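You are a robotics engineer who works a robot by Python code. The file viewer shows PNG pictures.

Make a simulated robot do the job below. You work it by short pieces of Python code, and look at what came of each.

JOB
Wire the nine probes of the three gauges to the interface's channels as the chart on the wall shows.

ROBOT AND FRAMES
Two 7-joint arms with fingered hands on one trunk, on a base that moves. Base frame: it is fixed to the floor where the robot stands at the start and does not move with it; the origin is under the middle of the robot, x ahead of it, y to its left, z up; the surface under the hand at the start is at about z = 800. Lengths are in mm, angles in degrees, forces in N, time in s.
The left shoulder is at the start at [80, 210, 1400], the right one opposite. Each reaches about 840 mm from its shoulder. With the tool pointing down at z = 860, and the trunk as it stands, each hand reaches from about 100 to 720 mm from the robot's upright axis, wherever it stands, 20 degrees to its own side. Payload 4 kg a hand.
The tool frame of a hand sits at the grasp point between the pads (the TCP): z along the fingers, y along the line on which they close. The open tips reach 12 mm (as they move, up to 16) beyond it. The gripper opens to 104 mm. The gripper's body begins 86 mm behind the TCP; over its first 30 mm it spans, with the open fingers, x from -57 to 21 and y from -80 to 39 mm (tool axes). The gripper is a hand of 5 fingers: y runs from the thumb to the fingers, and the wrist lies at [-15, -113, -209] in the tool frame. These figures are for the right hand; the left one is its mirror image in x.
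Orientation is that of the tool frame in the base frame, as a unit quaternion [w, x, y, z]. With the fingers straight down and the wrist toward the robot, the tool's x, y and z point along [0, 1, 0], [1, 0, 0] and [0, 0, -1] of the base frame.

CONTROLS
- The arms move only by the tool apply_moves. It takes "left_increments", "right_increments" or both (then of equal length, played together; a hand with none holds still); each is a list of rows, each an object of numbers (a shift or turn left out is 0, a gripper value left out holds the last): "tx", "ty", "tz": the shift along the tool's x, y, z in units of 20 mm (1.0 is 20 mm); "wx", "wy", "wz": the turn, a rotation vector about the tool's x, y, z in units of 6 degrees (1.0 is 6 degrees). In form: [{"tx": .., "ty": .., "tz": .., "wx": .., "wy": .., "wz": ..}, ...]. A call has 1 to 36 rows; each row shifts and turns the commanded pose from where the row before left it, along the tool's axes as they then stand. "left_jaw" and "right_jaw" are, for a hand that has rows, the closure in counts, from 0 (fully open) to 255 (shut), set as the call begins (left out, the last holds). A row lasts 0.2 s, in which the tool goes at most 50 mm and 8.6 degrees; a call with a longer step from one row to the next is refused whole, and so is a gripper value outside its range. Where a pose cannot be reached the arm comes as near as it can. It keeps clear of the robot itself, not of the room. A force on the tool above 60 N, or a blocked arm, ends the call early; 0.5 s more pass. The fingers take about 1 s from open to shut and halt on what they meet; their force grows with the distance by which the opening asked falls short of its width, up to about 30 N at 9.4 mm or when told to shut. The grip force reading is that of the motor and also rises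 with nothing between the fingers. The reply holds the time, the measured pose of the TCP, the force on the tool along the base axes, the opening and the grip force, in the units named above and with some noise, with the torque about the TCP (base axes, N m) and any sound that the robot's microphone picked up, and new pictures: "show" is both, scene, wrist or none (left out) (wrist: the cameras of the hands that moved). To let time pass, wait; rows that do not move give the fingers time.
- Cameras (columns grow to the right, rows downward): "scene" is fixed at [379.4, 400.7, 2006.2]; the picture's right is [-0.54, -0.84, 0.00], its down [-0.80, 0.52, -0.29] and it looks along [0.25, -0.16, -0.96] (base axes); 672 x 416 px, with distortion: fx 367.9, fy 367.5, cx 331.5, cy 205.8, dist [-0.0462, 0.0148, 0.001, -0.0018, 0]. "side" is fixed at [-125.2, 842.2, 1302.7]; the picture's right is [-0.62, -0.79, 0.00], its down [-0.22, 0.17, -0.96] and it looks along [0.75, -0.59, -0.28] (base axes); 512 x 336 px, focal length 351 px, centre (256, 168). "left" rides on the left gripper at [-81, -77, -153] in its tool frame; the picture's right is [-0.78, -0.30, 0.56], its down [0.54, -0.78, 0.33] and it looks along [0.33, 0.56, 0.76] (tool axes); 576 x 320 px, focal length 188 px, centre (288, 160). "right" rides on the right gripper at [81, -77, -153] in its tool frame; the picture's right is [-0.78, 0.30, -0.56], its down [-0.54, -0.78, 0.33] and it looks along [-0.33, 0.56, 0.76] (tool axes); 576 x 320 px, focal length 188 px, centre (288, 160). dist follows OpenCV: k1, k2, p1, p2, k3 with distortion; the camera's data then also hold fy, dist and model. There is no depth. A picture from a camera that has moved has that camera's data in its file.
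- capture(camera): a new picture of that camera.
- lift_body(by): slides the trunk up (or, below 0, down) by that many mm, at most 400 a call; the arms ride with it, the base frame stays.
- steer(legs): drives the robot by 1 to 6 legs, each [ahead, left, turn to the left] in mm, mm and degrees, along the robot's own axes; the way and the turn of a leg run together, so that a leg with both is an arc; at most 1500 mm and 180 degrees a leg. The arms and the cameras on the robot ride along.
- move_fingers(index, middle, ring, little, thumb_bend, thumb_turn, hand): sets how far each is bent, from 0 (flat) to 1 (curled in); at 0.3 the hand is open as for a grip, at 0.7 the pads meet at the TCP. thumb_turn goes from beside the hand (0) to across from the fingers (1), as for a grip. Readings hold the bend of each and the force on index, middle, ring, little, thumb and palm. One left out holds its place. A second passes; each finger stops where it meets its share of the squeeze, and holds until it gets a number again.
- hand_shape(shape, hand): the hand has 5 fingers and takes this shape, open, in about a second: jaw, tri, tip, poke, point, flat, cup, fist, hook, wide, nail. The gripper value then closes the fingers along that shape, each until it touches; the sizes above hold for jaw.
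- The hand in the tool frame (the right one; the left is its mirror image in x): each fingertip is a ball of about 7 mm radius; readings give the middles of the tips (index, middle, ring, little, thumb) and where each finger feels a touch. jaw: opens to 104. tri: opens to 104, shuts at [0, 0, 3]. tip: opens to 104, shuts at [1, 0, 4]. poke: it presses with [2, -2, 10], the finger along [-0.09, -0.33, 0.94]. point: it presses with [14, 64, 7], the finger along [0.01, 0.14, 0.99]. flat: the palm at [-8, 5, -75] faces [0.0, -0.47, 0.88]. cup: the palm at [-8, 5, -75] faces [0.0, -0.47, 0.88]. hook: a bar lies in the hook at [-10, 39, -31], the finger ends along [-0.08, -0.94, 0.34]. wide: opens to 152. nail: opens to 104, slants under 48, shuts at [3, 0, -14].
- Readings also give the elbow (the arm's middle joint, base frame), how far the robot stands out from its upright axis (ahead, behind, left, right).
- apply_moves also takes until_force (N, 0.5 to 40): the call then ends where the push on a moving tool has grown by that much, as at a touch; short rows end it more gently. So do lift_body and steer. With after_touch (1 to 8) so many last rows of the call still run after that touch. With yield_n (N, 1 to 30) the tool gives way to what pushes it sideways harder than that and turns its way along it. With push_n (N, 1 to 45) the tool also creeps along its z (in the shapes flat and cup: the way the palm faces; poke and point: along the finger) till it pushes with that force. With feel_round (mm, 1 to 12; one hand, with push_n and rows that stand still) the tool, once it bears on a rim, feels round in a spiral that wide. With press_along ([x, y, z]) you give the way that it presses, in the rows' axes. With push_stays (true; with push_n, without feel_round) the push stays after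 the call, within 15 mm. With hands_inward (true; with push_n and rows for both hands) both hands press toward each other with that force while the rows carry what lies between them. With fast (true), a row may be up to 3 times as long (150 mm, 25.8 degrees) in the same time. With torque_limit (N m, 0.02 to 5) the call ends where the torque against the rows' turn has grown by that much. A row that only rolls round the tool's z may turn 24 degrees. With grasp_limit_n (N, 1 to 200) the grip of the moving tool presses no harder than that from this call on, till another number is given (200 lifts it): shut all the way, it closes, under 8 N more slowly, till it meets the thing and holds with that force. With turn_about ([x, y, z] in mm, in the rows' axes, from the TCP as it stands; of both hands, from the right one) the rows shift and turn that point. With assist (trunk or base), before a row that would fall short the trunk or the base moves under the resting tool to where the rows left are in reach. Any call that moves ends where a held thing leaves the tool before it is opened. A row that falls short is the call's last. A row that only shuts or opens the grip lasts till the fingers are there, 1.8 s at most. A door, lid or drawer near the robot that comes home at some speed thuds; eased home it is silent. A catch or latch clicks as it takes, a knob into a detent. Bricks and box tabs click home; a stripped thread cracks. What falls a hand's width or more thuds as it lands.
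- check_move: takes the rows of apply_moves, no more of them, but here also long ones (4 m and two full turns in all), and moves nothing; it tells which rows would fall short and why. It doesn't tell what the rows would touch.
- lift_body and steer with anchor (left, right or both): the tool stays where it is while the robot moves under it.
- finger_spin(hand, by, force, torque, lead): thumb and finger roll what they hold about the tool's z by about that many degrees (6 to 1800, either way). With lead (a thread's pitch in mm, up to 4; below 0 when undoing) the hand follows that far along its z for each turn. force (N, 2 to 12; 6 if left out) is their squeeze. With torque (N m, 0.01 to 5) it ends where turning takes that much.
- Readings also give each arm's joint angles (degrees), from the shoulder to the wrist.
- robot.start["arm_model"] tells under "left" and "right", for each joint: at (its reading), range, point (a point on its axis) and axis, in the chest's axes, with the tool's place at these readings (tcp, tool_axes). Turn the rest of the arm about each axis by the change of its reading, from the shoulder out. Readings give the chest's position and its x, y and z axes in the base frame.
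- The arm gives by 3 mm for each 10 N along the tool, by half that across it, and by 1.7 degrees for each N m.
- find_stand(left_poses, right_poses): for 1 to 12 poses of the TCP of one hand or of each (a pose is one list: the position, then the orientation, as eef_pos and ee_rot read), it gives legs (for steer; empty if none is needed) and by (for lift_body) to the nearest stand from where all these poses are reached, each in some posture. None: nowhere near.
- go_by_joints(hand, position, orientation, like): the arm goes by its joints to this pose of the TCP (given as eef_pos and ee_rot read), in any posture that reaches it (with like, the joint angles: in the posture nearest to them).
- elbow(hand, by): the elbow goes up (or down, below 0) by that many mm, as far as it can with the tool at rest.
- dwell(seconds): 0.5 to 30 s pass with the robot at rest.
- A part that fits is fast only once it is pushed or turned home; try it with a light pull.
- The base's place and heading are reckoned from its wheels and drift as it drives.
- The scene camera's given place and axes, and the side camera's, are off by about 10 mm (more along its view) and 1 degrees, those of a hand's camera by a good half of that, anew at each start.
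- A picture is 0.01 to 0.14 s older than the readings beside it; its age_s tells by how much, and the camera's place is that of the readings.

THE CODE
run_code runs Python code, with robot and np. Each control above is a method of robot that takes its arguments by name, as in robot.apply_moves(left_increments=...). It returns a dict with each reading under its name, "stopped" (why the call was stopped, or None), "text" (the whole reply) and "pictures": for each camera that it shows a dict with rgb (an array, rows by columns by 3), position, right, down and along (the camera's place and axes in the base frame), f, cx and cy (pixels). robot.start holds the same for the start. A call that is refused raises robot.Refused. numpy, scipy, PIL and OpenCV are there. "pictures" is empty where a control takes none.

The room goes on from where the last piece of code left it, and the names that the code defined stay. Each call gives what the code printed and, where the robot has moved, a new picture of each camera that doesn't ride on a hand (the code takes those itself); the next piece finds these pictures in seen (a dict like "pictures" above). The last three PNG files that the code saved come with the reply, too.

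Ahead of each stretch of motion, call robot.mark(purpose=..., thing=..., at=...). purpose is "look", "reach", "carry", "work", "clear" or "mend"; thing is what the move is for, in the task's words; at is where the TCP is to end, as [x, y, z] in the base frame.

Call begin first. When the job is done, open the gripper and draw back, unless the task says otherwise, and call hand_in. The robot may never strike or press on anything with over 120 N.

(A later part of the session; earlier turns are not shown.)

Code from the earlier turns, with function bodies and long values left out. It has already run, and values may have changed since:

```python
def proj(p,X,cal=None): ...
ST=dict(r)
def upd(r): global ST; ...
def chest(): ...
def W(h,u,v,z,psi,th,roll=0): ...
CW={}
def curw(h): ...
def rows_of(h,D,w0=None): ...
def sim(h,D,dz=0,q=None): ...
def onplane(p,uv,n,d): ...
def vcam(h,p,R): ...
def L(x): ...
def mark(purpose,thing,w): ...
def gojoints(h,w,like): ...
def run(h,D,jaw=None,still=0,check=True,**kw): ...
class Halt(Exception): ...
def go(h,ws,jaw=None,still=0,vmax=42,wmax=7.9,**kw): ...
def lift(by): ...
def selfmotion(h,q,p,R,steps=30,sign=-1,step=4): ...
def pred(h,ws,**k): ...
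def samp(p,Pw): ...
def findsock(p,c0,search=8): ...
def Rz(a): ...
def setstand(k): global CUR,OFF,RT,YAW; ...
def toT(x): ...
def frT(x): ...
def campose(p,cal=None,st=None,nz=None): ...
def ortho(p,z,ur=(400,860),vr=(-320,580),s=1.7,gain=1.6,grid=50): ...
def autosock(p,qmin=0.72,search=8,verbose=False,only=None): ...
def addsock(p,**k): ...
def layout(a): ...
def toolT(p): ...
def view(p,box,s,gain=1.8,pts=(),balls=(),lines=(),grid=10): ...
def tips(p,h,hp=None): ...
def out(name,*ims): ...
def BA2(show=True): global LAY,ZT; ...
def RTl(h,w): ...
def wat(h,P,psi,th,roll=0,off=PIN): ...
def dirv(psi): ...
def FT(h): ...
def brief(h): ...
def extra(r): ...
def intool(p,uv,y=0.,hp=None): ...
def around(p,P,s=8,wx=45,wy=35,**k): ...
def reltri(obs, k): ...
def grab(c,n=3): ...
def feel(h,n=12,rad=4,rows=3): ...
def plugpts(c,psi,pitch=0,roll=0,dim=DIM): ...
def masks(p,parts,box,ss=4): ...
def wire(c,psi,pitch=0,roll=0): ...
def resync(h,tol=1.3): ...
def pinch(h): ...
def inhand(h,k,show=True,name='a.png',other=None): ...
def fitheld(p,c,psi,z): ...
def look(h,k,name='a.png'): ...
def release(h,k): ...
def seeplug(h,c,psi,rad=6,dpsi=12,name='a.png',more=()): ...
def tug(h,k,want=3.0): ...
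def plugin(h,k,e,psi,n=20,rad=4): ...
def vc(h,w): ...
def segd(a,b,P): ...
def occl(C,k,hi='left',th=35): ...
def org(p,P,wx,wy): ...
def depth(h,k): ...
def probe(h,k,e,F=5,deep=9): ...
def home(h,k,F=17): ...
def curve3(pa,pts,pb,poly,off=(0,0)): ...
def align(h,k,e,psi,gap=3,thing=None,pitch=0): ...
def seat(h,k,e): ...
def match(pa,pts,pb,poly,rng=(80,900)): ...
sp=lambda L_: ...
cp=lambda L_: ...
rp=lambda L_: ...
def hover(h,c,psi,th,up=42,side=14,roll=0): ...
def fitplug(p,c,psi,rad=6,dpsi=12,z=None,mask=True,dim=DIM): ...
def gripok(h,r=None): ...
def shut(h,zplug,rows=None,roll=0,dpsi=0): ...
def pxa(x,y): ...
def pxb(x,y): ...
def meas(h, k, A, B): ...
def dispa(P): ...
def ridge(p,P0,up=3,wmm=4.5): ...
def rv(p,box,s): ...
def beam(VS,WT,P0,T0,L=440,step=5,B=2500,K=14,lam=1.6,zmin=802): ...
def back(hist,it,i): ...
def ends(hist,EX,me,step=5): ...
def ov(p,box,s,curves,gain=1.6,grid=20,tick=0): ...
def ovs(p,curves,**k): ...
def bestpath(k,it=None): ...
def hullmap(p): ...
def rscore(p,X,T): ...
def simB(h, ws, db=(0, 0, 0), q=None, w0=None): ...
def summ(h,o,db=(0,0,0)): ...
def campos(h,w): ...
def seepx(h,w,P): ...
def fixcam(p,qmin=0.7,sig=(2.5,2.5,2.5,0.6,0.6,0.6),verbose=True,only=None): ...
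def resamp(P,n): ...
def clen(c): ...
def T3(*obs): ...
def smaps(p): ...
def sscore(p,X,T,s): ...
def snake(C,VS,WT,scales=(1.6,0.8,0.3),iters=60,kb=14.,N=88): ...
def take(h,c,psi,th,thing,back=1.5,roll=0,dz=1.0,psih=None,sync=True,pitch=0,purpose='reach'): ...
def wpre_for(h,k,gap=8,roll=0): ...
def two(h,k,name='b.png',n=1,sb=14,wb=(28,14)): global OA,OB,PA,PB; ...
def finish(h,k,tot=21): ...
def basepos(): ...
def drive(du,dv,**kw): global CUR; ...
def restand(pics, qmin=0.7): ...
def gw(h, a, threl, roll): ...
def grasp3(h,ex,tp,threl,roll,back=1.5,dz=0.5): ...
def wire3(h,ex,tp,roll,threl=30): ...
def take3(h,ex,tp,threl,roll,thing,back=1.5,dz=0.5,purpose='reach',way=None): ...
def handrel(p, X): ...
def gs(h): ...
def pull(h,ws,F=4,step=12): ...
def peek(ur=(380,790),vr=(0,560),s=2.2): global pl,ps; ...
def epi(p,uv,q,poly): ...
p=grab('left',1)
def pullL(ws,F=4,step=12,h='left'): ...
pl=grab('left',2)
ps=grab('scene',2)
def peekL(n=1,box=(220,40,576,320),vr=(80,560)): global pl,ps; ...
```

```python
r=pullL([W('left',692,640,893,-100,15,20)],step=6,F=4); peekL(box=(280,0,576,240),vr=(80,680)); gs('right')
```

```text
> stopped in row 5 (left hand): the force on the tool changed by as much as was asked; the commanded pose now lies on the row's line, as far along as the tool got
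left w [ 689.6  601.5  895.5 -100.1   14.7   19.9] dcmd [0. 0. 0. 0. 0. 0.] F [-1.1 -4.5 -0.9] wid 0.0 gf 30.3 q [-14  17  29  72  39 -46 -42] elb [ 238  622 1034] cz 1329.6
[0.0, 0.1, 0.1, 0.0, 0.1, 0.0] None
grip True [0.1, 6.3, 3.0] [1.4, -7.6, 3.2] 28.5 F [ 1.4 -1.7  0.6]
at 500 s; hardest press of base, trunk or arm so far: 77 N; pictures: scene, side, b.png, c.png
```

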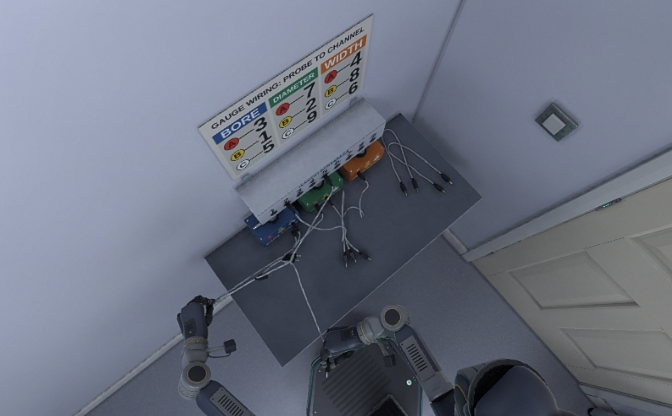

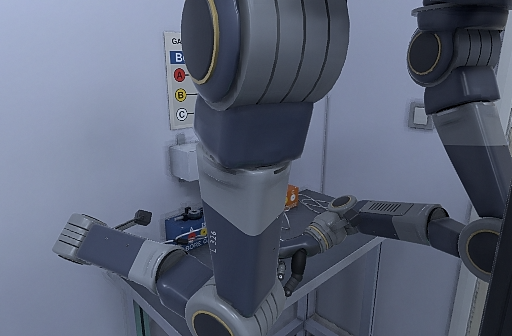

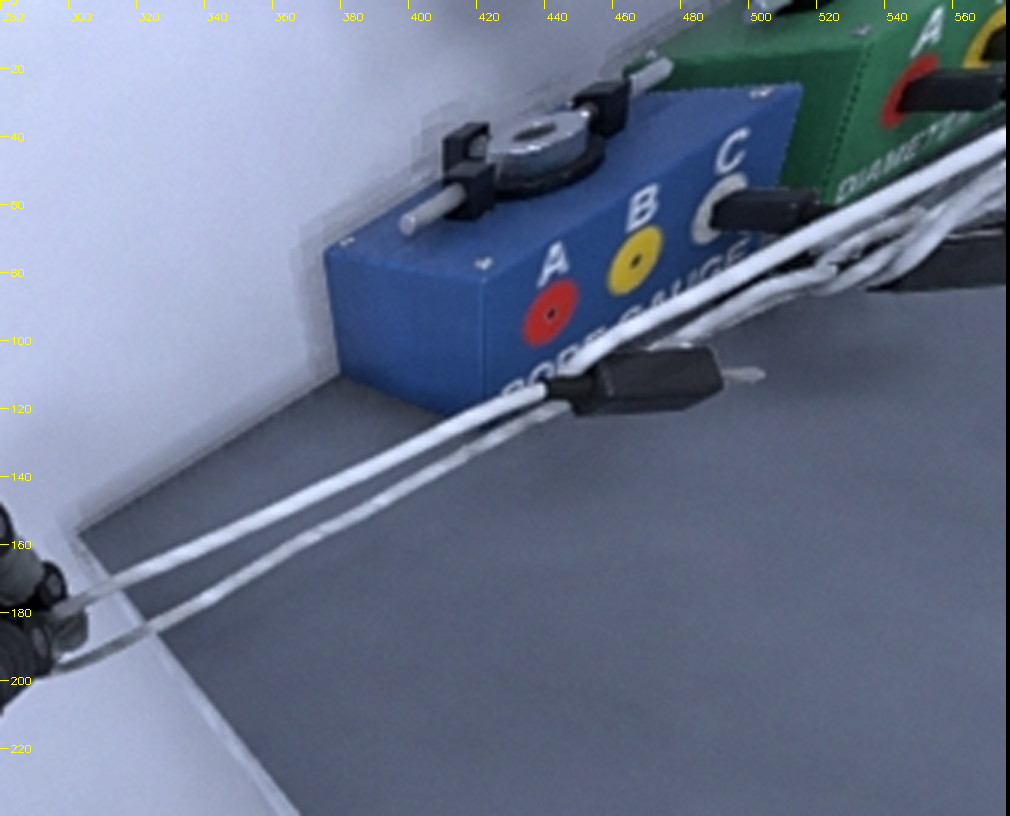

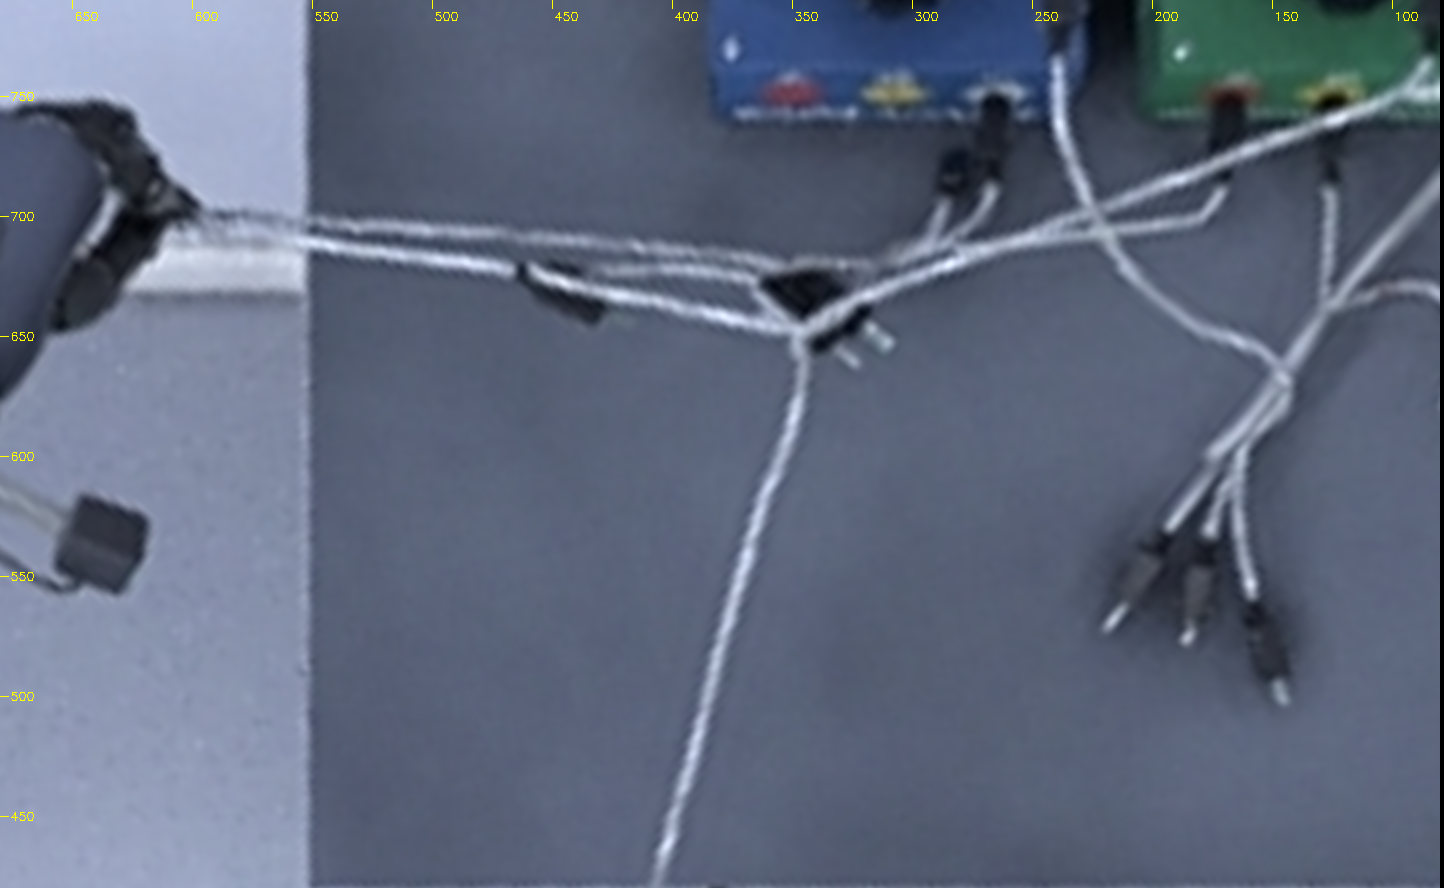

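```python
resync('right'); w=CW['right']; go('right',[W('right',410,425,885,145,38,-20)]); gs('right'); brief('left')
r=pullL([W('left',694,650,890,-100,15,20)],step=6,F=4.5); peekL(box=(280,0,576,240),vr=(80,680)); gs('right')
```

```text
right w [411.  424.8 885.7 145.1  38.1 -19.7] dcmd [ 1.  -0.2  0.7  0.1  0.1  0.3] F [0.  0.3 0. ] wid 6.8 gf 30.0 q [ 24  -3 -18  82  66 -88 -62] elb [ 138  241 1030] cz 1328.0
grip True [0.3, 5.8, 2.5] [1.4, -6.8, 3.6] 28.2 F [0.  0.3 0. ]
left w [690.6 603.4 896.  -99.8  14.7  20. ] dcmd [ 1.   1.9  0.5  0.3 -0.   0. ] F [ 0.1 -0.3  0.3] wid 0.0 gf 29.9 q [-14  17  29  73  39 -46 -42] elb [ 238  622 1034] cz 1328.0
left w [694.4 652.1 889.7 -99.8  15.3  19.9] dcmd [ 0.4  2.1 -0.3  0.2  0.3 -0.1] F [ 0.1 -0.7  0.2] wid 0.0 gf 30.2 q [ -6  20  30  68  42 -51 -51] elb [ 256  632 1042] cz 1328.0
[0.1, 0.0, 0.0, 0.1, 0.0, 0.0] None
grip True [1.6, 5.9, 3.0] [1.0, -7.1, 3.2] 28.4 F [-0.2 -0.3 -0.2]
at 504 s; hardest press of base, trunk or arm so far: 77 N; pictures: scene, side, b.png, c.png
```

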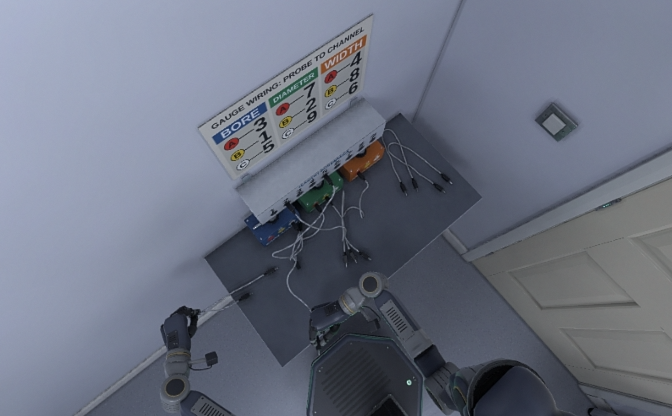

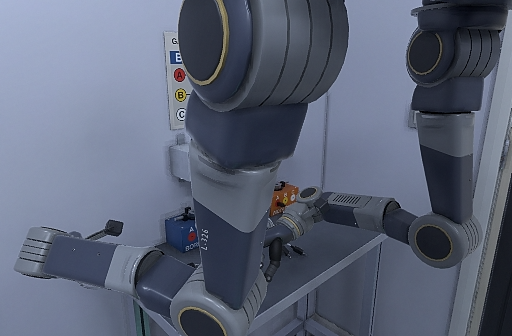

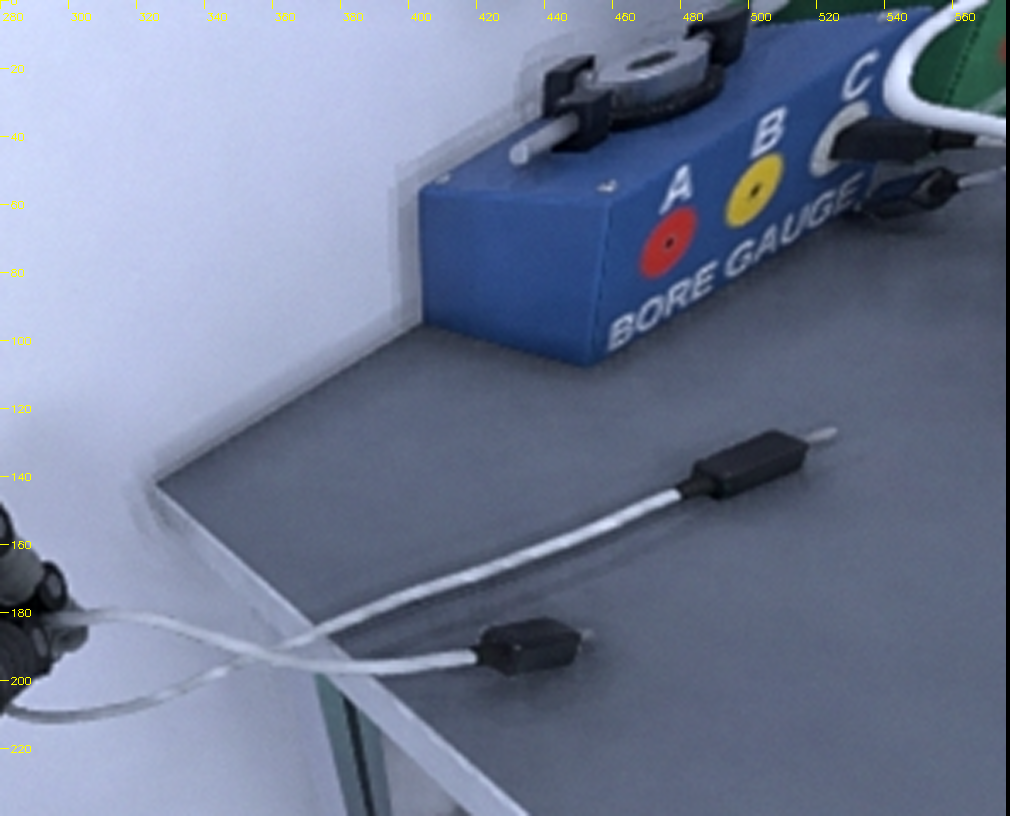

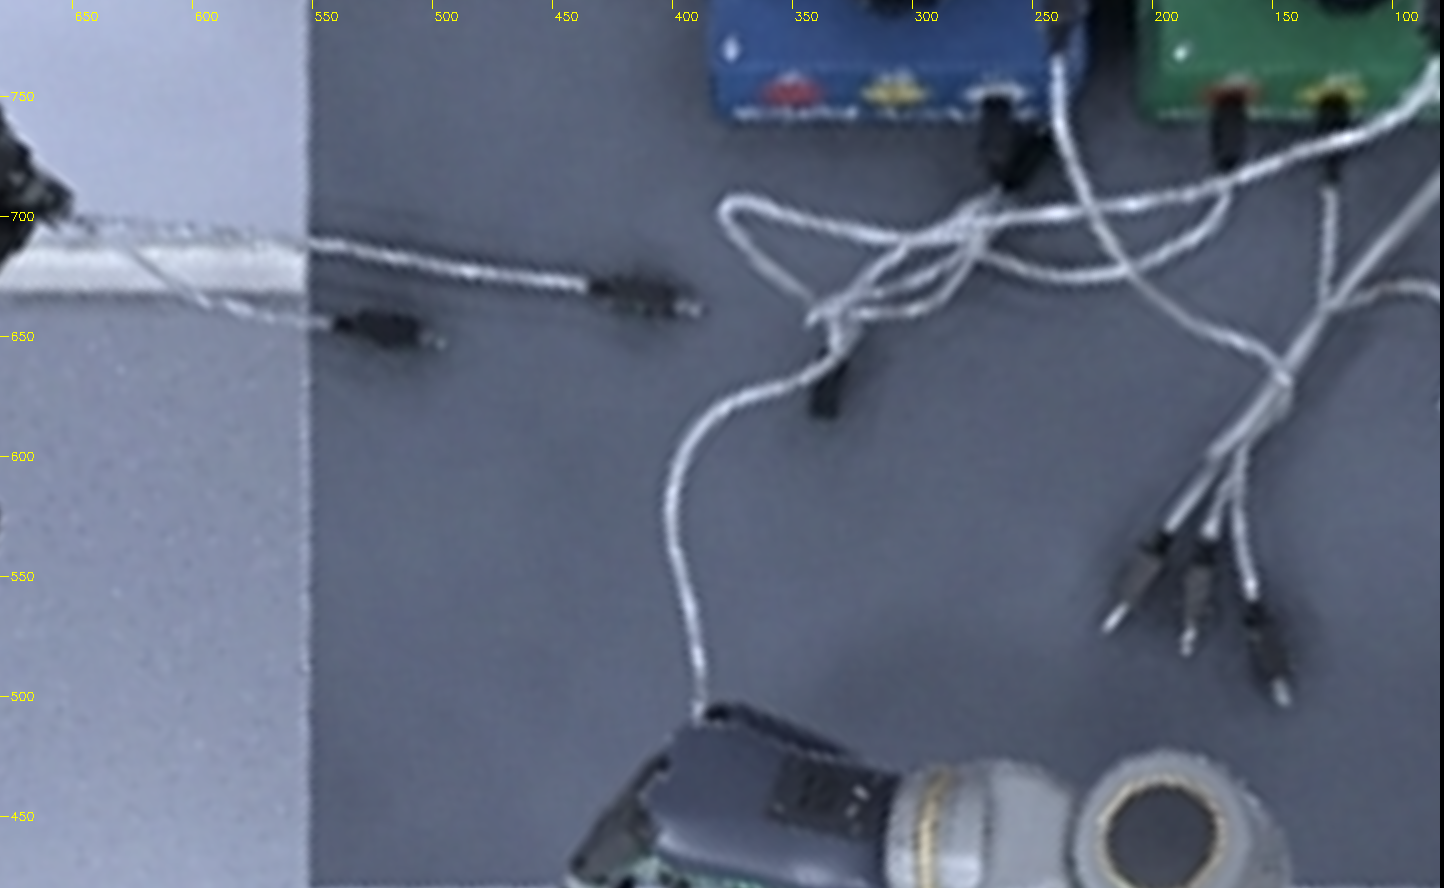

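```python
resync('left'); wd=W('left',778,520,822,-100,15,20)
mark('carry','freed second lead, laid on the table',wd)
ws=[W('left',745,590,880,-100,15,20),W('left',775,530,845,-100,15,20),wd]; pred('left',ws)
go('left',ws,vmax=30)
mark('clear','freed second lead',W('left',670,440,930,-110,30,20))
r=upd(robot.apply_moves(left_increments=[dict(tx=0.)]*2,left_jaw=180)); extra(r)
go('left',[W('left',765,515,885,-102,18,20),W('left',680,450,935,-112,30,15)])
pl=grab('left',4); fixcam(pl); ps=grab('scene',5); pl7=pl; ps7=ps
out('b.png',view(pl,(220,20,576,320),4,gain=1.7,grid=20)); out('c.png',ortho(ps,815,ur=(420,850),vr=(80,600),s=2.6,gain=1.6)); gs('right')
```

```text
pred left n 6 q [-12.   39.6  27.2  26.   52.6 -22.6 -67.3] err 0.0 minmargin 24 elb [ 341.3  605.5 1085.8] elb vmin 605 elb zmin 1045 wrist [618.2 618.  969.4]
left w [ 777.8  521.   821.2 -100.    15.2   20.2] dcmd [-0.2  1.  -0.8 -0.   0.2  0.2] F [-0.4 -0.1  0.1] wid 0.0 gf 29.6 q [-12  39  26  27  53 -23 -67] elb [ 337  606 1083] cz 1329.4
left w [ 678.   452.5  935.6 -111.9   29.9   15.5] dcmd [-2.   2.5  0.6  0.1 -0.1  0.5] F [0.1 0.3 0.1] wid 30.0 gf 0.0 q [-21  26  25  66  42 -58 -34] elb [ 277  602 1054] cz 1329.7
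left 4 nz [-0.  -1.3  0.8  0.1 -0.   0. ] rms 0.06
grip True [1.2, 6.5, 2.4] [0.9, -6.9, 3.1] 28.4 F [ 0.2  0.5 -0.1]
at 510 s; hardest press of base, trunk or arm so far: 77 N; pictures: scene, side, b.png, c.png
```

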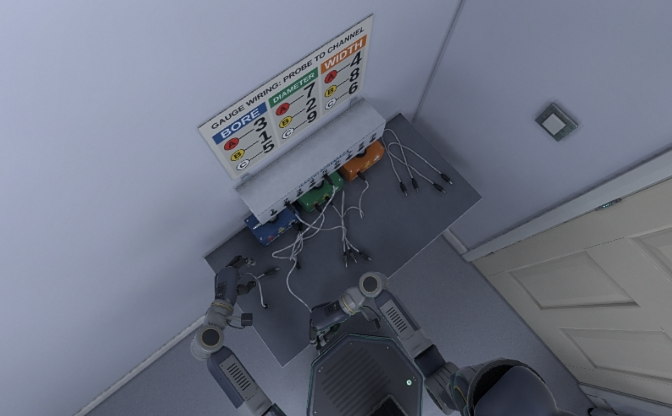

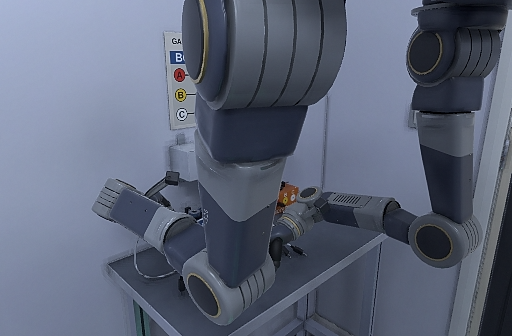

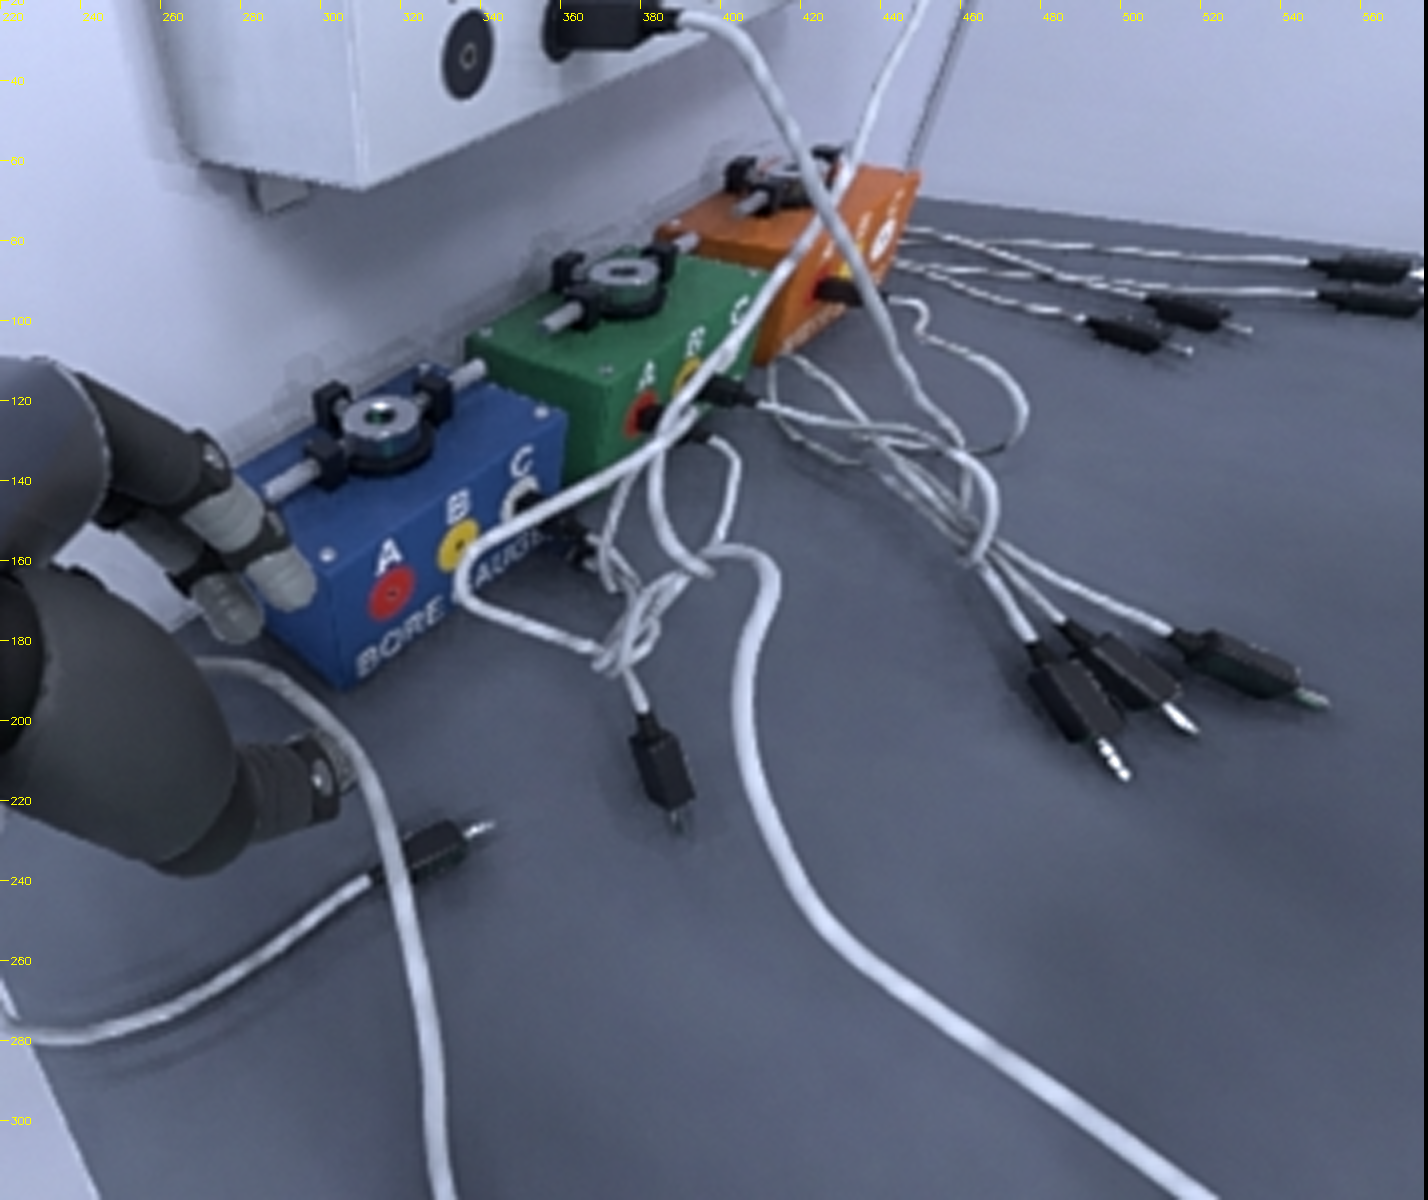

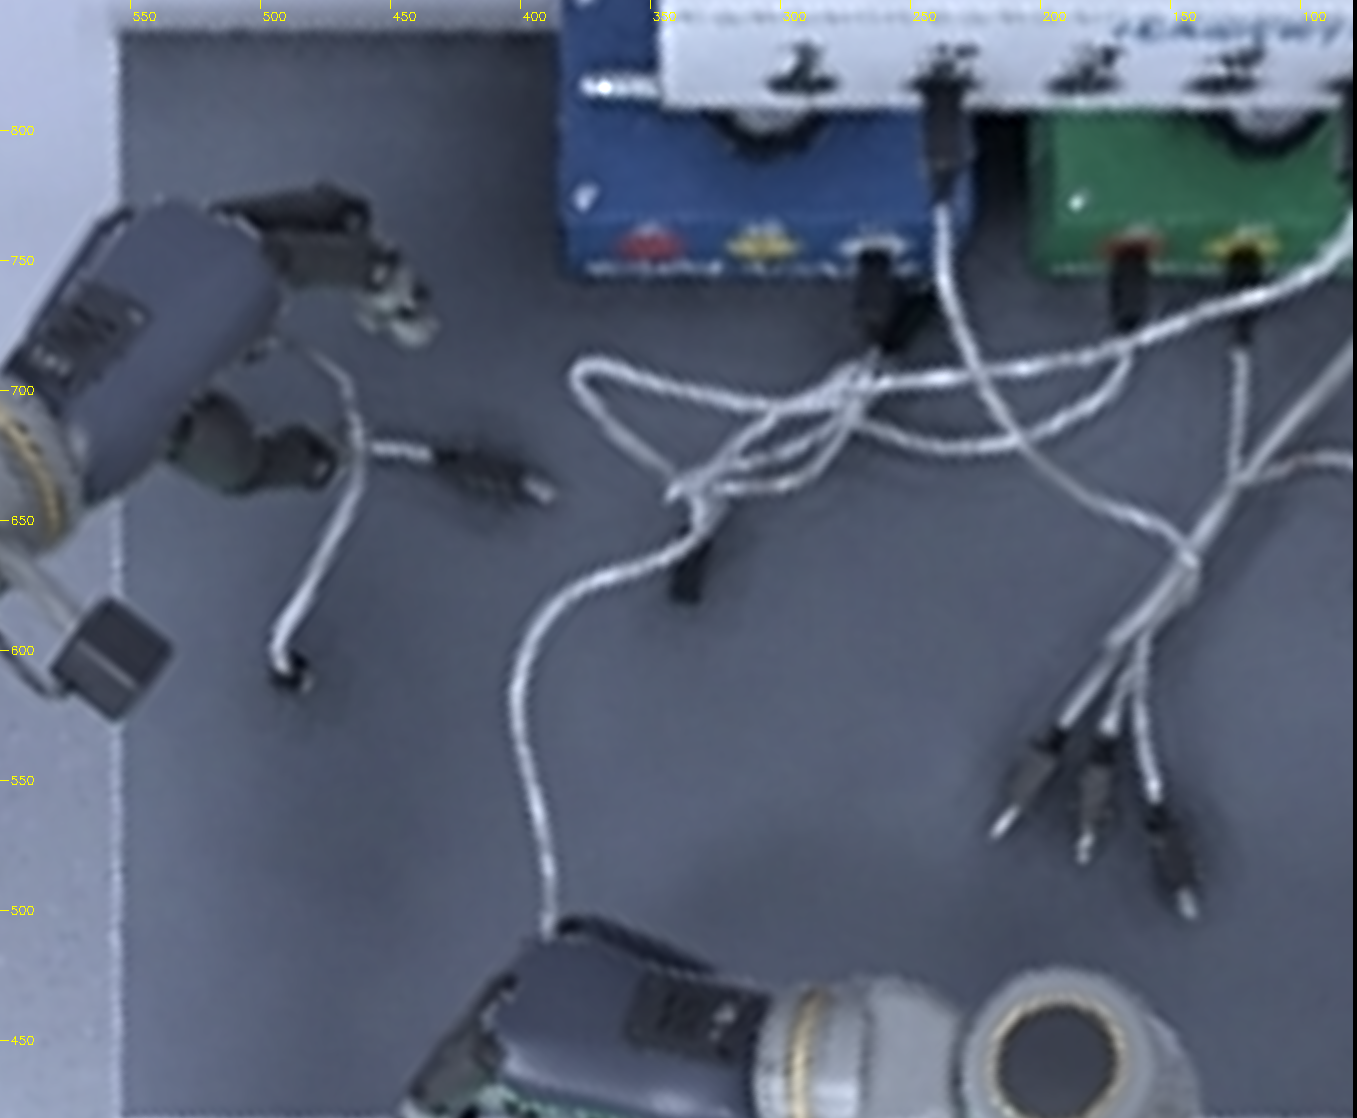

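```python
resync('left'); mark('mend','freed second lead, shed from the thumb',W('left',735,478,830,-105,15,-15))
go('left',[W('left',720,470,870,-108,20,0),W('left',735,478,828,-105,15,-15)],vmax=30)
r=upd(robot.apply_moves(left_increments=[dict(tx=0.)]*3,left_jaw=90)); extra(r)
p=grab('left',1); out('a.png',view(p,(150,100,450,320),3,gain=1.7,grid=20))
```

```text
left hand would fall short: row 6 (row 6: joint 4 at its end (1 is at the shoulder); short by 3.0 mm and 1.0 degrees; the last pose is in reach with the trunk moved by -150.0 mm; with assist the robot looks for a place from which the rows are in reach)
left fingertips at the last pose, as now bent (base frame): [[693.0, 533.0, 820.0], [695.0, 549.0, 816.0], [686.0, 582.0, 875.0], [688.0, 594.0, 879.0], [651.0, 548.0, 831.0]]
Traceback (most recent call last):
  File "code157", line 2, in <module>
    go('left',[W('left',720,470,870,-108,20,0),W('left',735,478,828,-105,15,-15)],vmax=30)
    ~~^^^^^^^^^^^^^^^^^^^^^^^^^^^^^^^^^^^^^^^^^^^^^^^^^^^^^^^^^^^^^^^^^^^^^^^^^^^^^^^^^^^^
  File "code14", line 5, in go
    r=_run(h,plan(h,ws,vmax,wmax),jaw,still,**kw)
  File "code13", line 22, in run
    print(c['text']); raise Exception('not in reach')
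                      ^^^^^^^^^^^^^^^^^^^^^^^^^^^^^^^
Exception: not in reach
at 510 s; hardest press of base, trunk or arm so far: 77 N; pictures: scene, side
```

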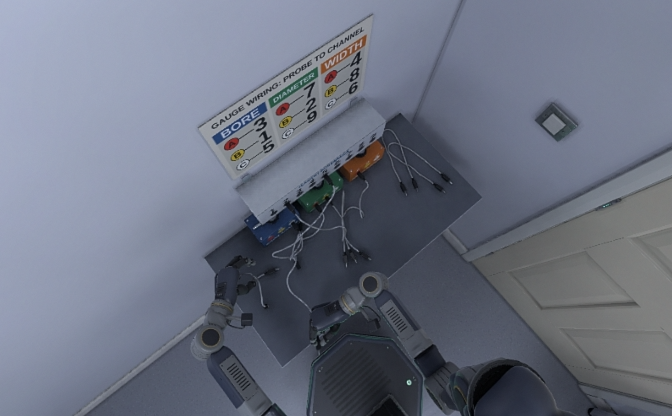

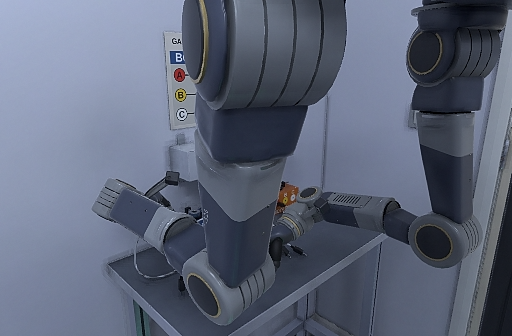

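```python
ws=[W('left',705,468,870,-108,20,5),W('left',712,478,832,-105,15,-8)]; pred('left',ws)
go('left',ws,vmax=30)
r=upd(robot.apply_moves(left_increments=[dict(tx=0.)]*3,left_jaw=80)); extra(r)
p=grab('left',1); out('a.png',view(p,(150,100,450,320),3,gain=1.7,grid=20))
```

```text
pred left n 5 q [-16.7  43.7  19.9  33.2   8.  -49.9 -14.2] err 0.0 minmargin 31 elb [ 353.4  588.7 1100.1] elb vmin 589 elb zmin 1056 wrist [ 648.   566.2 1044.1]
left w [ 713.1  476.7  831.5 -104.9   15.2   -8.5] dcmd [ 1.1 -1.3 -0.5  0.1  0.2 -0.5] F [ 0.1 -0.3  1. ] wid 30.0 gf 0.0 q [-17  44  19  33   8 -50 -13] elb [ 356  589 1102] cz 1329.7
at 513 s; hardest press of base, trunk or arm so far: 77 N; pictures: scene, side, a.png
```

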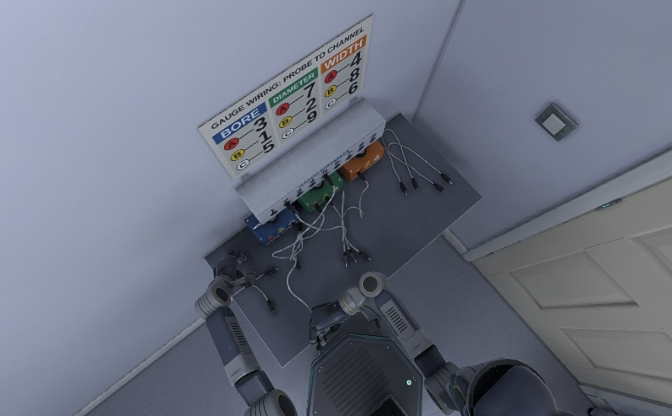

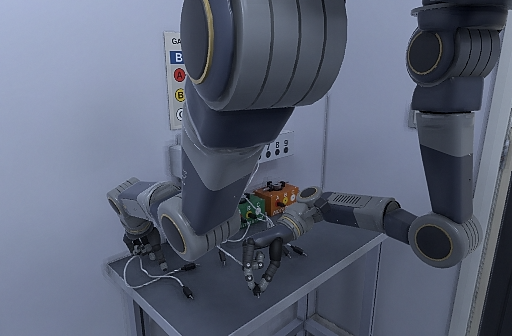

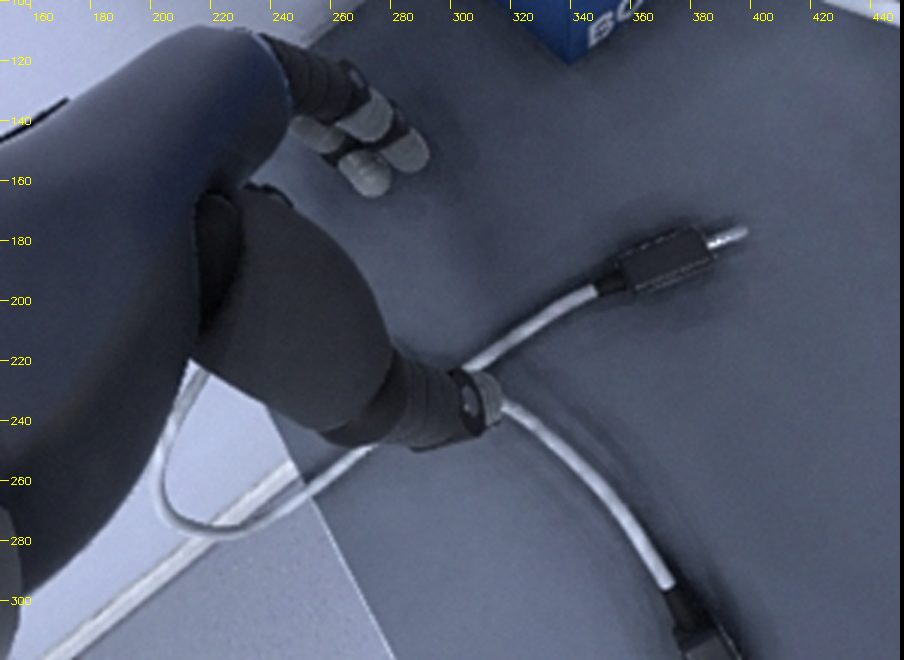

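```python
out('a.png',view(ps7,(265,215,325,280),16,gain=1.6,grid=5),view(pl7,(325,105,420,215),9,gain=1.7,grid=10))
S=lambda u,v:proj(ps7,np.array([u,v,815.]))[0]
upl=[S(*x) for x in [(694,285),(696,320),(702,345),(709,365),(707,378)]]; lol=[S(*x) for x in [(707,378),(690,370),(672,352),(660,340)]]
for uv in [(378,134),(360,146),(345,154),(337,161),(335,167)]: print('upper',uv,*epi(pl7,uv,ps7,upl))
for uv in [(340,173),(355,178),(367,183)]: print('lower',uv,*epi(pl7,uv,ps7,lol))
```

```text
upper (378, 134) [669.6 319.1 931. ] 0.0
upper (360, 146) [676.2 343.4 923.8] 0.0
upper (345, 154) [684.4 360.4 917.4] 0.0
upper (337, 161) [684.2 375.  915.8] 0.0
upper (335, 167) [686.4 376.  905. ] 0.0
lower (340, 173) [680.2 373.8 897. ] 0.0
lower (355, 178) [666.1 362.1 889. ] 0.0
lower (367, 183) [656.6 348.8 876. ] 0.0
at 513 s; hardest press of base, trunk or arm so far: 77 N; pictures: a.png
```

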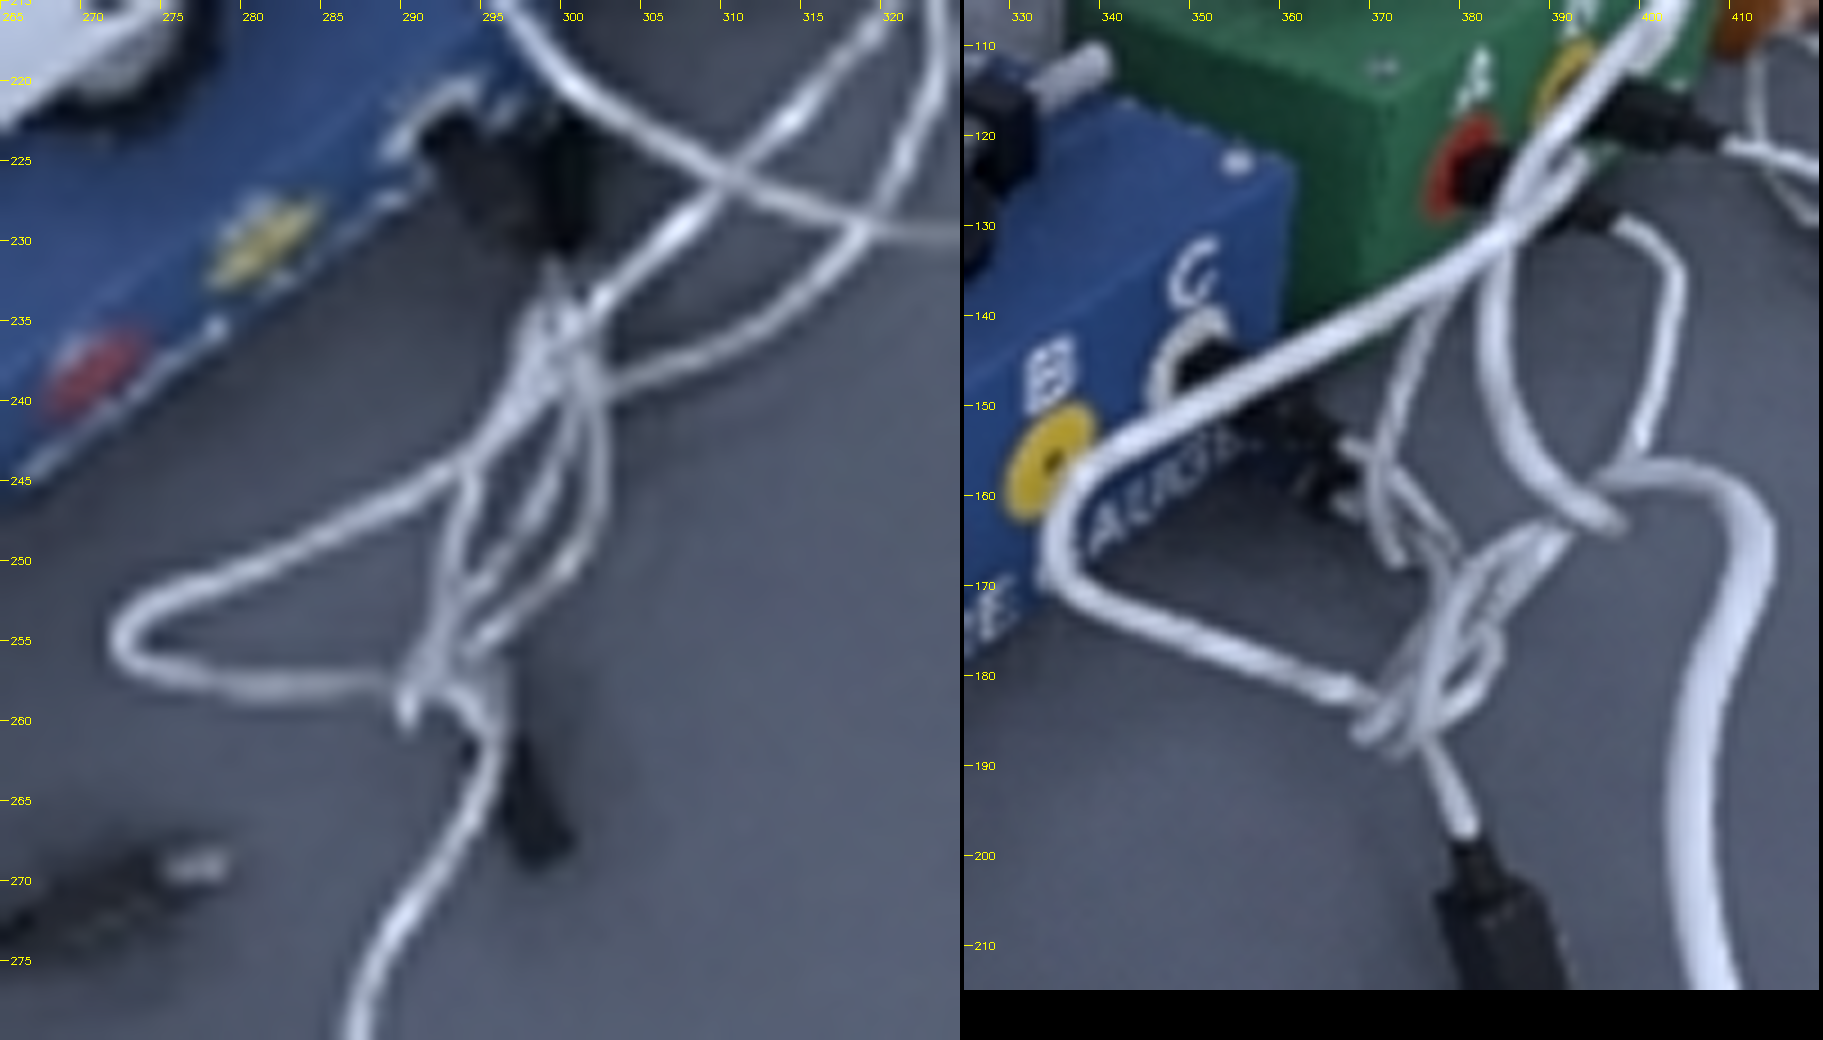

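```python
P=np.array([677.5,346.,923.]); a=np.array([-14.8,-41.3,13.6]); a/=np.linalg.norm(a)
x=gw('left',a,0,10); print(x)
wg=wat('left',P,x[0],x[1],10,off=np.array([0,0,-12.0])); R=RTl('left',wg)
wh=wg.copy(); wh[:3]+=-R[:,2]*45-R[:,1]*6
resync('left'); ws=[W('left',708,470,890,-105,15,0),W('left',690,410,960,-107,16,8),wh]; pred('left',ws)
mark('mend','loop of the DIAMETER A lead, to draw its end out of the twist',wg)
go('left',ws,jaw=192)
p=grab('left',2); fixcam(p)
out('a.png',view(p,(220,100,450,300),5,gain=1.7,grid=20,pts=[P,[669.6,319.1,931.],[684.4,360.4,917.4],[666.1,362.1,889.]]))
```

```text
[-106.6   17.5]
 pred left n 7 q [-35.5  29.6  16.6  70.4   7.  -51.1   3. ] err 0.0 minmargin 39 elb [ 274.4  569.4 1059.7] elb vmin 569 elb zmin 1060 wrist [ 552.   474.3 1125.3]
left w [ 668.3  355.2  953.4 -106.9   17.2    9.8] dcmd [-1.1 -3.5  0.4 -0.3 -0.3 -0.2] F [-0.7 -0.6 -0.3] wid 23.6 gf 0.1 q [-37  30  17  71   6 -52   3] elb [ 272  568 1061] cz 1329.1
left 5 nz [ 1.  -0.5  1.1  0.1  0.1  0.1] rms 0.05
at 516 s; hardest press of base, trunk or arm so far: 77 N; pictures: scene, side, a.png
```

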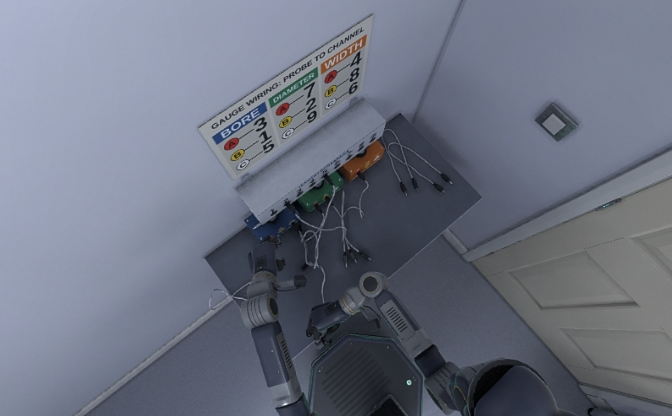

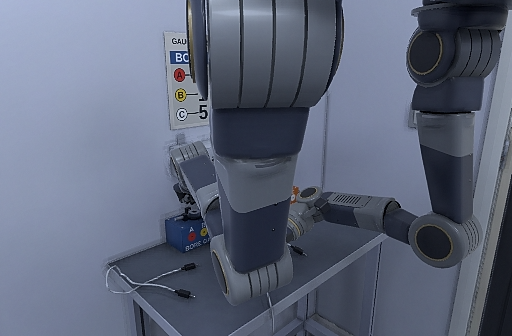

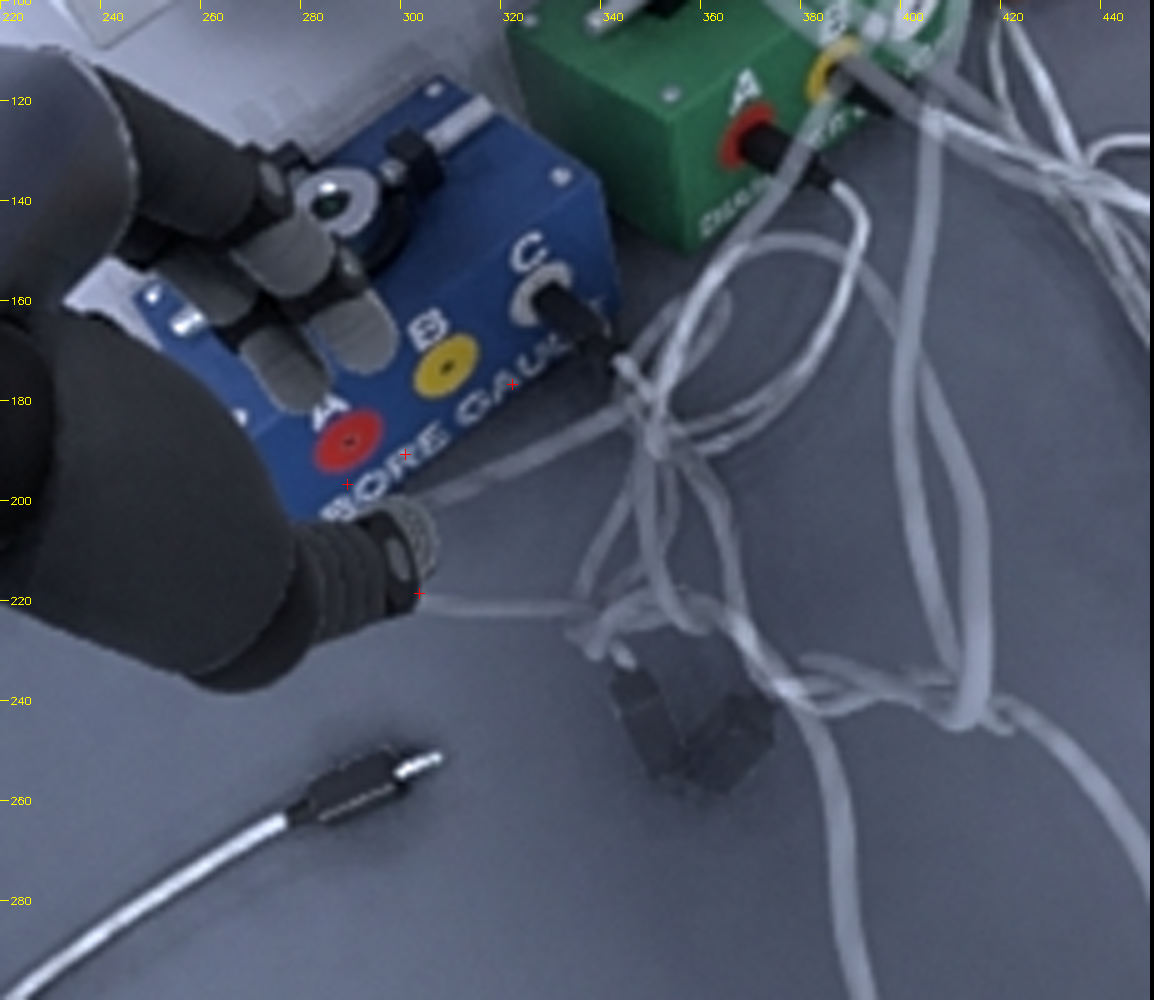

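```python
r=upd(robot.dwell(seconds=0.5)); extra(r); brief('right'); print(ST['right_fingertips'],ST['right_finger forces'])
pl=grab('left',2); ps=grab('scene',3); p=grab('right',1); pd=grab('side',1)
out('a.png',view(pl,(220,40,576,320),3.4,gain=1.7,grid=20)); out('b.png',ortho(ps,815,ur=(330,850),vr=(80,700),s=2.2,gain=1.6)); out('c.png',view(p,(0,0,576,320),1.6,gain=1.5,grid=0),view(pd,(80,220,340,336),3.5,gain=1.5,grid=0))
```

```text
right w [410.  424.8 885.5 145.   38.2 -19.9] dcmd [-0.  -0.2  0.5  0.   0.2  0.1] F [-0.6  0.4  0. ] wid 0.2 gf 30.0 q [ 24  -4 -18  82  66 -88 -62] elb [ 135  242 1030] cz 1329.1
[[3.4, -7.6, -0.3], [-8.2, -2.5, -59.3], [-25.0, -3.7, -66.0], [-37.2, -5.0, -70.2], [14.3, 7.9, -3.4]] [0.1, 0.1, 0.1, 0.0, 0.0, 0.0]
at 518 s; hardest press of base, trunk or arm so far: 77 N; pictures: scene, side, a.png, b.png, c.png
```

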